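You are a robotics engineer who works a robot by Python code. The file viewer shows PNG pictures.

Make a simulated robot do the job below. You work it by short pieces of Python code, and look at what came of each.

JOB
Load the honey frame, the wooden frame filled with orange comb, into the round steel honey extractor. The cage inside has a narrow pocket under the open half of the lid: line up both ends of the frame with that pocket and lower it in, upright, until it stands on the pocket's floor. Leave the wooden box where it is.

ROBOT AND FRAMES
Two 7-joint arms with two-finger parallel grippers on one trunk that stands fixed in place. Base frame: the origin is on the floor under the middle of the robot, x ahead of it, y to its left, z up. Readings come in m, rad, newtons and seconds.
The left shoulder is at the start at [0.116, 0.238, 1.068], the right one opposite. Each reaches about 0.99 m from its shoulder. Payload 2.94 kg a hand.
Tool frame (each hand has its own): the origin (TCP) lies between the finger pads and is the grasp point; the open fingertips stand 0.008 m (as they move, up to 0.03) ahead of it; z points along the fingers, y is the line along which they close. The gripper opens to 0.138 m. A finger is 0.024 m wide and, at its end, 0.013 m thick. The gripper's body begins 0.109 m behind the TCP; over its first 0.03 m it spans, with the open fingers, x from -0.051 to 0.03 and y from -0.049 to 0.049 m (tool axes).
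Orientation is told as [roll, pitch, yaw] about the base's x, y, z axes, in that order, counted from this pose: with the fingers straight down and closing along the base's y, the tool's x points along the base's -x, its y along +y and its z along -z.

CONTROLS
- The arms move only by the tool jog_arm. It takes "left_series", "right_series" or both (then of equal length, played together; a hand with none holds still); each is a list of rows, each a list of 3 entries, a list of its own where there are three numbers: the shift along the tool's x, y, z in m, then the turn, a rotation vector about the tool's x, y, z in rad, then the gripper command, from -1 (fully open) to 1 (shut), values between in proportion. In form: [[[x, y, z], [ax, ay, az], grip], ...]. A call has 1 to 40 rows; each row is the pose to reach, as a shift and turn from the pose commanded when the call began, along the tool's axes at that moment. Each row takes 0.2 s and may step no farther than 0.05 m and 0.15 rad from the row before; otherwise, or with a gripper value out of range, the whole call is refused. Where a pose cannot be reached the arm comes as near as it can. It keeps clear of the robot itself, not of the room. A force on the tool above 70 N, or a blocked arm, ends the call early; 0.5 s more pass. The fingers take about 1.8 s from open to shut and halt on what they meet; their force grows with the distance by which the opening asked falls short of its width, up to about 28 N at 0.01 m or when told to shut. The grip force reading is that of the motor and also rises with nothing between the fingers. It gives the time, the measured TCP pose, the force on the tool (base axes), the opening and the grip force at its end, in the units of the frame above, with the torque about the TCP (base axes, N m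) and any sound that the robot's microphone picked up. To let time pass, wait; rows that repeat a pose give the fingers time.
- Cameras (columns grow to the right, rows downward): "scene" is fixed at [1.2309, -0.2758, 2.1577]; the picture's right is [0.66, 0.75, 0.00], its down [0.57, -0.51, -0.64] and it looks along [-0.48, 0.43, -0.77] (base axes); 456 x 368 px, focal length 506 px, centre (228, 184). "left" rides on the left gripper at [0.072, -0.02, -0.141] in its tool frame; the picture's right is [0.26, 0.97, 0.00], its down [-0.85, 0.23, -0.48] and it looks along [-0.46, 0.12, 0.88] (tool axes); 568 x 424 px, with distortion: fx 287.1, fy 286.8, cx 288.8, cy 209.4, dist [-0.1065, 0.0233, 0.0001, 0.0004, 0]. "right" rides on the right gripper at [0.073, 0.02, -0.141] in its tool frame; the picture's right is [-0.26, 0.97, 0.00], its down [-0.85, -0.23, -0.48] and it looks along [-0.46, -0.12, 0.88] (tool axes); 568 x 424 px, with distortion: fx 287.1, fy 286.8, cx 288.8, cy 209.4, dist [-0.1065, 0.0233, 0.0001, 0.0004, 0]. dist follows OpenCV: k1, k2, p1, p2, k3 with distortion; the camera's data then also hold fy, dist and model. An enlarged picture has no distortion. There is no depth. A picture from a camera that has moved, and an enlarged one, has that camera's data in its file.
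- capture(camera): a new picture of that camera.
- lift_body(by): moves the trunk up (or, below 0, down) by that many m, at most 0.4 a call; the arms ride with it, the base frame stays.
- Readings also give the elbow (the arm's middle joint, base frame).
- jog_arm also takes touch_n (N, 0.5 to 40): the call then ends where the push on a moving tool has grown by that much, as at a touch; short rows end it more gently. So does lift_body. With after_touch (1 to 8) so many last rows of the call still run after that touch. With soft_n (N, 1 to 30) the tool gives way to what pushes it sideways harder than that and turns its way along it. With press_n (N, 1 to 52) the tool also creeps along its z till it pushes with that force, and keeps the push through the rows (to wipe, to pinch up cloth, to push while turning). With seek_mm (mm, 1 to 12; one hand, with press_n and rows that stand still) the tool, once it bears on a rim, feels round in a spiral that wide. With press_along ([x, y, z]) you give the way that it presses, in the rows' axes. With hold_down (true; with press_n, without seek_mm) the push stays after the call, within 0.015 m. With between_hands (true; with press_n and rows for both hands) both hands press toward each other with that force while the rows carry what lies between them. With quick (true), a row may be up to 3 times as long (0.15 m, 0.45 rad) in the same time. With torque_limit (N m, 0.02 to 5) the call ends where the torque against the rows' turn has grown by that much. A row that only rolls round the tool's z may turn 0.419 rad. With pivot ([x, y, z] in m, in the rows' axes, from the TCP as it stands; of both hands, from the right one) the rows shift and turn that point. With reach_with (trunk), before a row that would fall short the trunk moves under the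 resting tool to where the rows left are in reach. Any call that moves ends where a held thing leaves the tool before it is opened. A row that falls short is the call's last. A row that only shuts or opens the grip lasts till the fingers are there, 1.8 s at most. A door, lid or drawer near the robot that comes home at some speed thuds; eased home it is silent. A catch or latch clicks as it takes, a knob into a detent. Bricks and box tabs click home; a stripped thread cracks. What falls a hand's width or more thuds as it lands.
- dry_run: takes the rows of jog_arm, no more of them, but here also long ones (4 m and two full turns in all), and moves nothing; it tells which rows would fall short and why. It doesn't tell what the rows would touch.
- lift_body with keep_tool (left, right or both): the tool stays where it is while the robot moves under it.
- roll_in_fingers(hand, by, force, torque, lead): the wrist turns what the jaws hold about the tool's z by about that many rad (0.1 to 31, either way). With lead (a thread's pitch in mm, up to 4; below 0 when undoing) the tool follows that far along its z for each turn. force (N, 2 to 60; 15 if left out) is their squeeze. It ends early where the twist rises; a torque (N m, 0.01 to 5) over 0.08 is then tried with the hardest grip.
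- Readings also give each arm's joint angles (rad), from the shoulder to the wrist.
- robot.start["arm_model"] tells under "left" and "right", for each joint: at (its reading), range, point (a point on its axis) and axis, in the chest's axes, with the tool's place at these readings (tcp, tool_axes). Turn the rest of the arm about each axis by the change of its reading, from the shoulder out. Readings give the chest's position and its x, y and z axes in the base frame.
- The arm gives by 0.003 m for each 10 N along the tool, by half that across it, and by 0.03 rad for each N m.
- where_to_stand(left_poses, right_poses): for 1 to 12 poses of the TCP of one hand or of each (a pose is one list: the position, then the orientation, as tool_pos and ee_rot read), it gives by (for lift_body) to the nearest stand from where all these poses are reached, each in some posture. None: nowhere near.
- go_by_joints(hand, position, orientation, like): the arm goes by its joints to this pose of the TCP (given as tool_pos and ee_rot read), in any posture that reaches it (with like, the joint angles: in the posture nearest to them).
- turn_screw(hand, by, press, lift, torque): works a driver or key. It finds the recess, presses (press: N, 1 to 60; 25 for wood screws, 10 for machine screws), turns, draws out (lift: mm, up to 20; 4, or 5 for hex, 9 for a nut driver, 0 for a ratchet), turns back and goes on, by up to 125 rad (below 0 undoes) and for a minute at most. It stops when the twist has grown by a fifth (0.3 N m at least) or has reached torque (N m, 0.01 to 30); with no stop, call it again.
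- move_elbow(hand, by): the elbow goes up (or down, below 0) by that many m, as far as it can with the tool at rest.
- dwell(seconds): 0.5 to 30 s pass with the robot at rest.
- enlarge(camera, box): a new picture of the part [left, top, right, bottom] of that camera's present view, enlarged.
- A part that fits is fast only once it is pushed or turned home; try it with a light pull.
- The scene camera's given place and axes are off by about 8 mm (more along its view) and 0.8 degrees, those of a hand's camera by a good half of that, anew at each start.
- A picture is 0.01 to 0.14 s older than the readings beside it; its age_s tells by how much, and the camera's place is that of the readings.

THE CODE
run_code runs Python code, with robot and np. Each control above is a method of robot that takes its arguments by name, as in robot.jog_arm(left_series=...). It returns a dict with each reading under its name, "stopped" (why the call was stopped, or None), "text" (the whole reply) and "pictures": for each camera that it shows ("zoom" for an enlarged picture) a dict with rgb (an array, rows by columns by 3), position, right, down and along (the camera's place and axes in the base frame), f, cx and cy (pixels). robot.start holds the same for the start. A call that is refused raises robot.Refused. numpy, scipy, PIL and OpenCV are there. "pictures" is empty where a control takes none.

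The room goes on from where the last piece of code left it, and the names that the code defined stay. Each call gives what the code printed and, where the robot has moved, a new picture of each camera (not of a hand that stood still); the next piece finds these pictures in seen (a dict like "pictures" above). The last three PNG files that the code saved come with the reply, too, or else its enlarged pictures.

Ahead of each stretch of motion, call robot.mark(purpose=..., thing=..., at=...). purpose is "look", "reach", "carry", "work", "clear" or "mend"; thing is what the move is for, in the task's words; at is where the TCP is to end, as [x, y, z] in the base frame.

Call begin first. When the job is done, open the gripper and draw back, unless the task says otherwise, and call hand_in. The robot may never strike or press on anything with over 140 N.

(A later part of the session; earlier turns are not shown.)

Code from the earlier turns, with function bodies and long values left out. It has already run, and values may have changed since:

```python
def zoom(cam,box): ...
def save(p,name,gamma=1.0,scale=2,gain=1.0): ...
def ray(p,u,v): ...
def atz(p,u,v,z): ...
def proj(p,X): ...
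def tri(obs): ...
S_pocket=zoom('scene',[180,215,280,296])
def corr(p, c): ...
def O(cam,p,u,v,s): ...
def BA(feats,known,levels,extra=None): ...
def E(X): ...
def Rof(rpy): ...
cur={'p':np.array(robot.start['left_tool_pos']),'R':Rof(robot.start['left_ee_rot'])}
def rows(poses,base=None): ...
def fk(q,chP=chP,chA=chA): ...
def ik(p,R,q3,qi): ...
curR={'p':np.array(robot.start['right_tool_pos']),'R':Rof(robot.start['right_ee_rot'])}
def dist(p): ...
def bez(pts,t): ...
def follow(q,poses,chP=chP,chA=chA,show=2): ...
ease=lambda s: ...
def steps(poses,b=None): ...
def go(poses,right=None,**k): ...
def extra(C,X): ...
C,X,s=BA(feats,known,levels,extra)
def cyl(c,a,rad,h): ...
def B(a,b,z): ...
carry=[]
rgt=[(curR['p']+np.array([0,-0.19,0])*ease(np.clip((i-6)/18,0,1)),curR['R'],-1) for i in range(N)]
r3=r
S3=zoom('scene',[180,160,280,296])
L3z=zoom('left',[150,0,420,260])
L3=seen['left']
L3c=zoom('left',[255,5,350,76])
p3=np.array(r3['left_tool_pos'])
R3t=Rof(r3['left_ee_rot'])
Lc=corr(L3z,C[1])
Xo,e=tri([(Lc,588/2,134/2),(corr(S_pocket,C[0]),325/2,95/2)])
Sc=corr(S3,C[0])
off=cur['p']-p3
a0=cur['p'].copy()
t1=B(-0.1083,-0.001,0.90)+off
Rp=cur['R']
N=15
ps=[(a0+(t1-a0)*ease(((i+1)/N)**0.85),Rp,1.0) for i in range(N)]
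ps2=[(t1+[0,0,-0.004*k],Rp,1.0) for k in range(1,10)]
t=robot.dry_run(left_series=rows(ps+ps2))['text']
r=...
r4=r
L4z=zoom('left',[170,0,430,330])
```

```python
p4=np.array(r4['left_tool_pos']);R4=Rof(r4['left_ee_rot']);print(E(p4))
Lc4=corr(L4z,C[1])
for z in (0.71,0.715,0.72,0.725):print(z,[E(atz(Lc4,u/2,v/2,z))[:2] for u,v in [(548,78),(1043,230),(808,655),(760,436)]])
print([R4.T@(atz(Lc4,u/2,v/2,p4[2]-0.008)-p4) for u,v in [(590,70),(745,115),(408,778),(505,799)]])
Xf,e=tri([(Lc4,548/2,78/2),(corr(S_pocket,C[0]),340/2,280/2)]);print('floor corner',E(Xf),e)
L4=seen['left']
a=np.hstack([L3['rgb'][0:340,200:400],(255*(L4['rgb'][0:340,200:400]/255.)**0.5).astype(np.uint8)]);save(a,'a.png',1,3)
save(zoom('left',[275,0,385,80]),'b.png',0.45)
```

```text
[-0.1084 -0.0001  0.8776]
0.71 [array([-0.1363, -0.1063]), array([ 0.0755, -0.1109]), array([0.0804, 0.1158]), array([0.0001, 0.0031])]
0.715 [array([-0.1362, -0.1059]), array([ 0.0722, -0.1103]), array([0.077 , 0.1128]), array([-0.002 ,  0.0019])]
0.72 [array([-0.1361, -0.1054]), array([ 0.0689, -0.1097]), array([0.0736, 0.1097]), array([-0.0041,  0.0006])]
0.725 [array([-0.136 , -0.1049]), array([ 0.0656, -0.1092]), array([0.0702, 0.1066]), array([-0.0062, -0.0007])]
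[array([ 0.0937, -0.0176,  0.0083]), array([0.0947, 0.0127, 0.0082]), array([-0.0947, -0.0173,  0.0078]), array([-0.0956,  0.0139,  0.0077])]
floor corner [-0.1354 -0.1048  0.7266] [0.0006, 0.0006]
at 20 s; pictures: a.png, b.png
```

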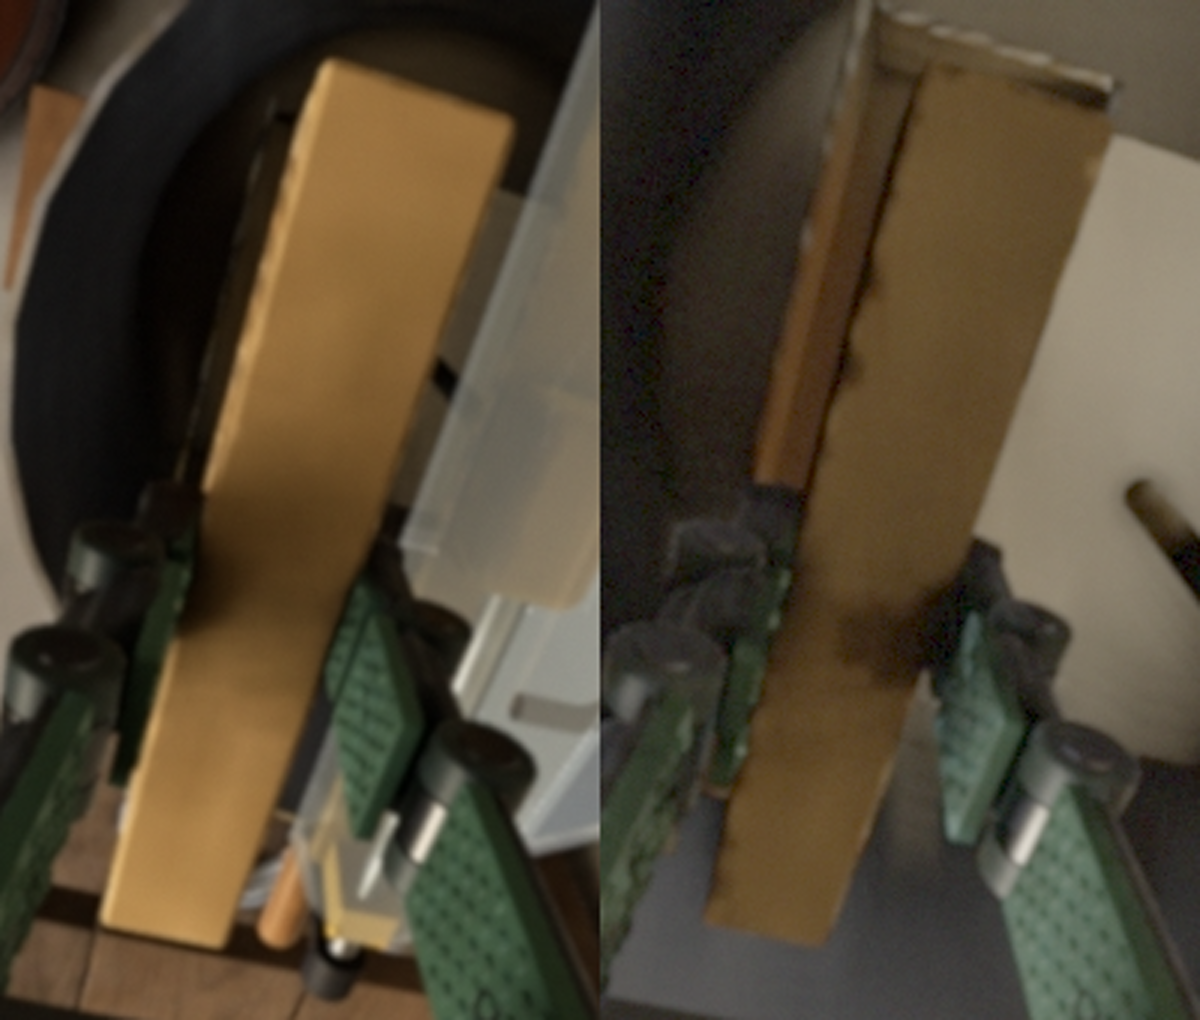

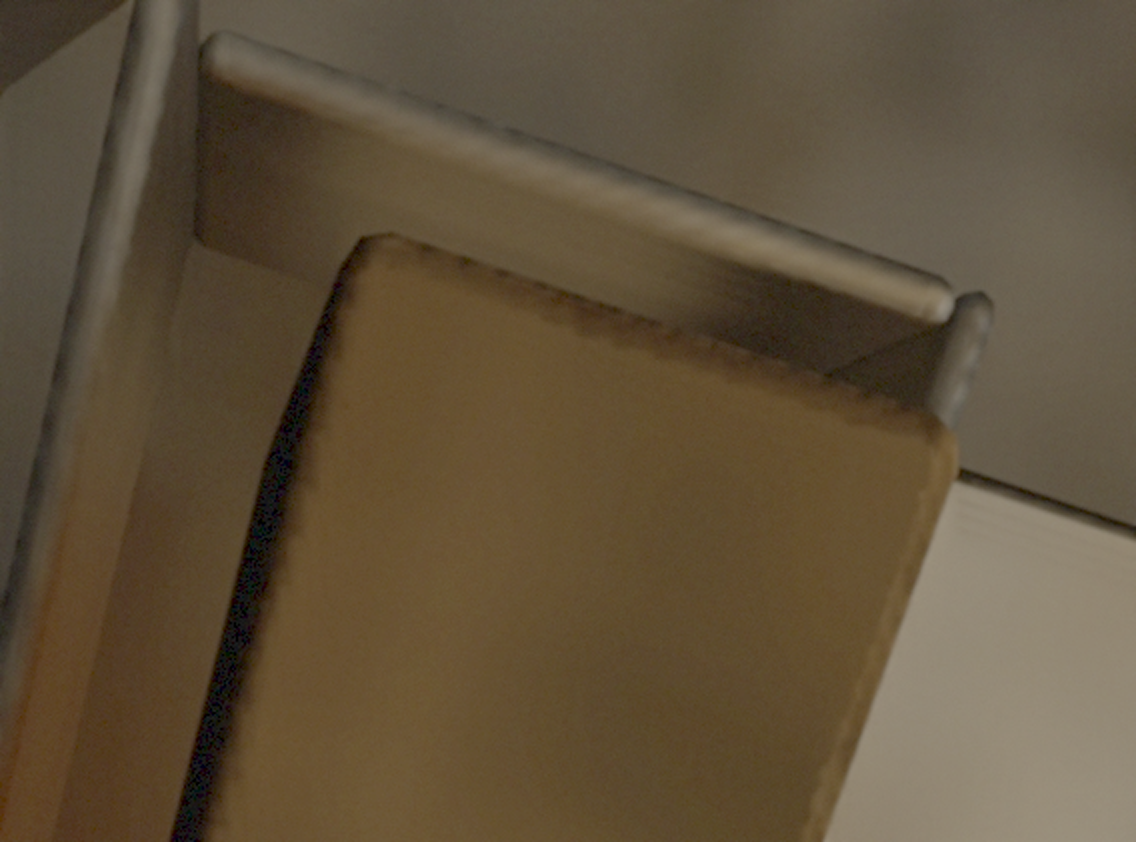

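```python
a0=cur['p'].copy();Rp=cur['R']
robot.mark(purpose='carry',thing='honey frame',at=[0.577,0.265,0.876])
r=go([(a0+[0,0,-0.002],Rp,1.0)]);r5=r
```

```text
t: 20.6
left_tool_pos: [0.5763, 0.2646, 0.8776]
left_ee_rot: [0.002, 0.001, -0.785]
left_wrist_force: [2.1, 0.4, -0.6]
left_wrist_torque: [0.04, -0.06, 0.02]
left_finger_gap: 0.0315
left_finger_force: 27.5
left_joint angles: [2.342, -0.346, 2.197, 1.733, -1.796, -1.491, -1.639]
left_elbow: [0.377, -0.019, 1.1563]
right_tool_pos: [0.4309, -0.1744, 0.9863]
right_ee_rot: [0.002, 0.002, 0.002]
right_wrist_force: [0.2, -0.6, -0.2]
right_wrist_torque: [-0.01, -0.05, 0.01]
right_finger_gap: 0.138
right_finger_force: 0.0
right_joint angles: [1.759, 1.276, -0.988, 2.079, -1.169, 1.791, -1.868]
right_elbow: [0.3661, -0.5066, 1.1567]
left joints allow a turn about the tool's z of: [1.396, -4.538]
trunk travel left (down, up): [-0.213, 0.521]
chest position: [0.0733, 0.0001, 1.042]
chest axes: [[0.9793, 0.0, -0.2024], [0.0, 1.0, 0.0003], [0.2024, -0.0003, 0.9793]]
at 21 s; pictures: scene
```

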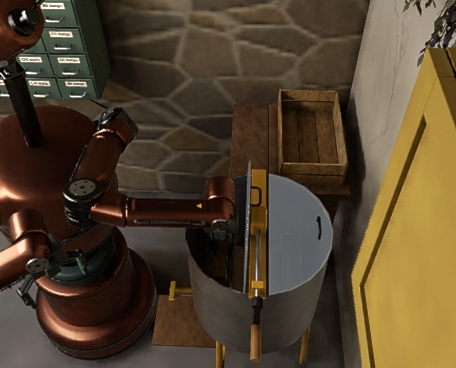

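```python
a0=cur['p'].copy();end=B(-0.17,-0.02,1.10)
N=12
ps=[(a0,Rp,0.22)]+[(bez([a0,a0+[0,0,0.12],a0+[0,0,0.2],end],ease((i+1)/N)),Rp,0.22) for i in range(N)]
t=robot.dry_run(left_series=rows(ps))['text'];print(t,steps(ps))
assert 'every row' in t
robot.mark(purpose='clear',thing='honey frame',at=[float(x) for x in end])
r=go(ps);r6=r
S6=zoom('scene',[180,205,280,296]);L6=zoom('left',[220,0,480,260]);S6b=zoom('scene',[220,80,370,205])
save(S6,'a.png',0.5);save(L6,'b.png',0.5);save(S6b,'c.png',0.6,3)
```

```text
every row is in reach [np.float64(0.03269365791499686), 0]
t: 24.7
left_tool_pos: [0.5175, 0.2348, 1.1023]
left_ee_rot: [0.002, 0.003, -0.785]
left_wrist_force: [0.3, 0.8, 0.8]
left_wrist_torque: [0.03, 0.0, -0.04]
left_finger_gap: 0.0538
left_finger_force: 0.1
left_joint angles: [2.651, -0.302, 2.037, 1.644, -2.072, -1.847, -1.58]
left_elbow: [0.3153, -0.0234, 1.2507]
right_tool_pos: [0.4309, -0.1744, 0.9862]
right_ee_rot: [0.0, 0.002, 0.002]
right_wrist_force: [-0.3, -0.7, -0.3]
right_wrist_torque: [0.04, 0.05, 0.03]
right_finger_gap: 0.138
right_finger_force: 0.1
right_joint angles: [1.758, 1.276, -0.988, 2.079, -1.169, 1.789, -1.868]
right_elbow: [0.3655, -0.5047, 1.1583]
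left joints allow a turn about the tool's z of: [1.571, -4.538]
trunk travel left (down, up): [-0.213, 0.521]
chest position: [0.0739, 0.0006, 1.0437]
chest axes: [[0.9794, 0.0001, -0.2018], [0.0, 1.0, 0.0003], [0.2018, -0.0003, 0.9794]]
at 25 s; pictures: scene, left, a.png, b.png, c.png
```

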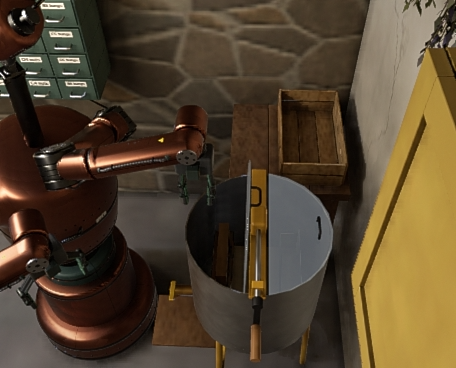

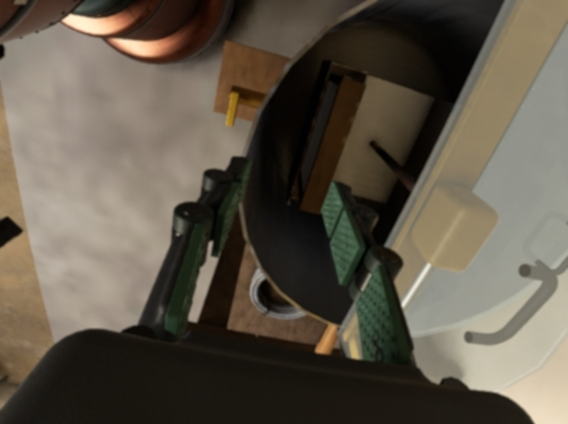

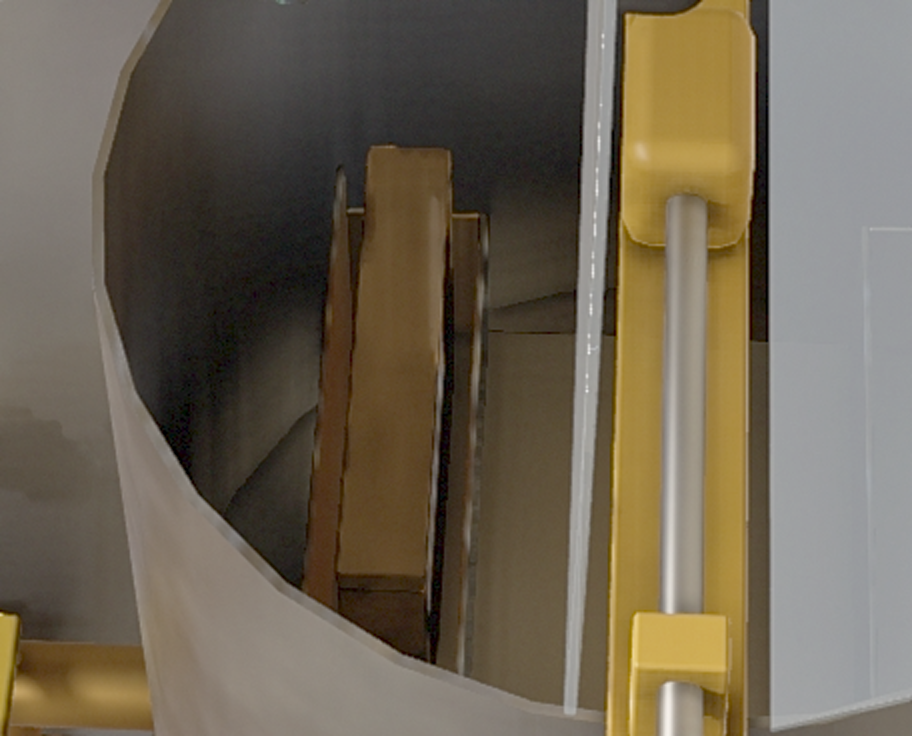

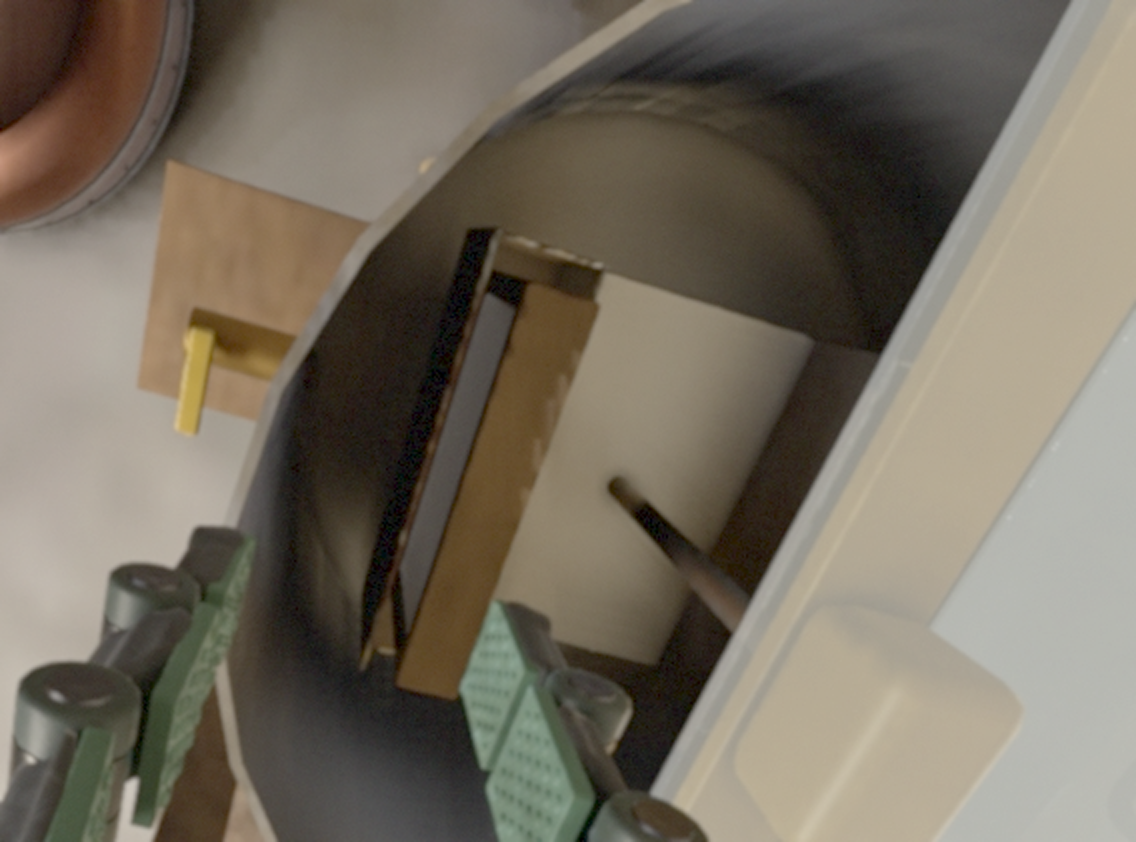

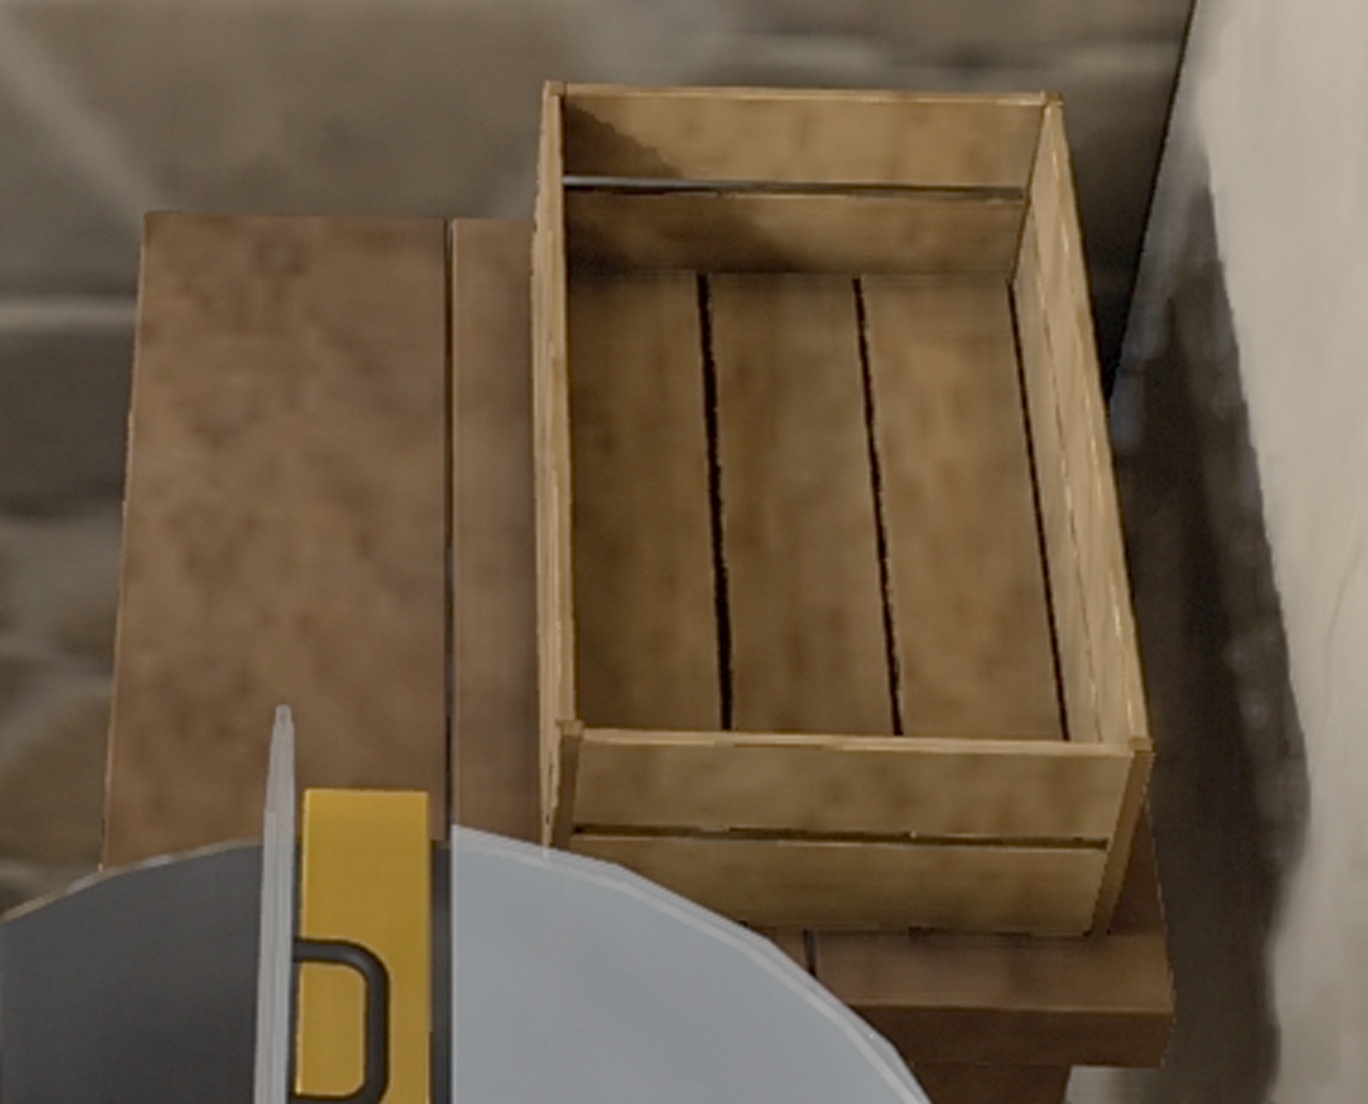

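```python
for a,b in [((369,147),(526,283)),((450,149),(598,304)),((338,572),(397,687)),((426,576),(458,700))]:
    Xq,e=tri([(corr(S6,C[0]),a[0]/2,a[1]/2),(corr(L6,C[1]),b[0]/2,b[1]/2)]);print(E(Xq),e)
```

```text
[-0.1252 -0.0934  0.8707] [0.0015, 0.0015]
[-0.0941 -0.0941  0.8698] [0.0019, 0.0019]
[-0.1239  0.0948  0.8723] [0.0008, 0.0008]
[-0.0923  0.0944  0.8712] [0.0006, 0.0006]
at 25 s; pictures: none, as the robot has not moved
```

Request:
hand_in()

```text
Handed in.
```

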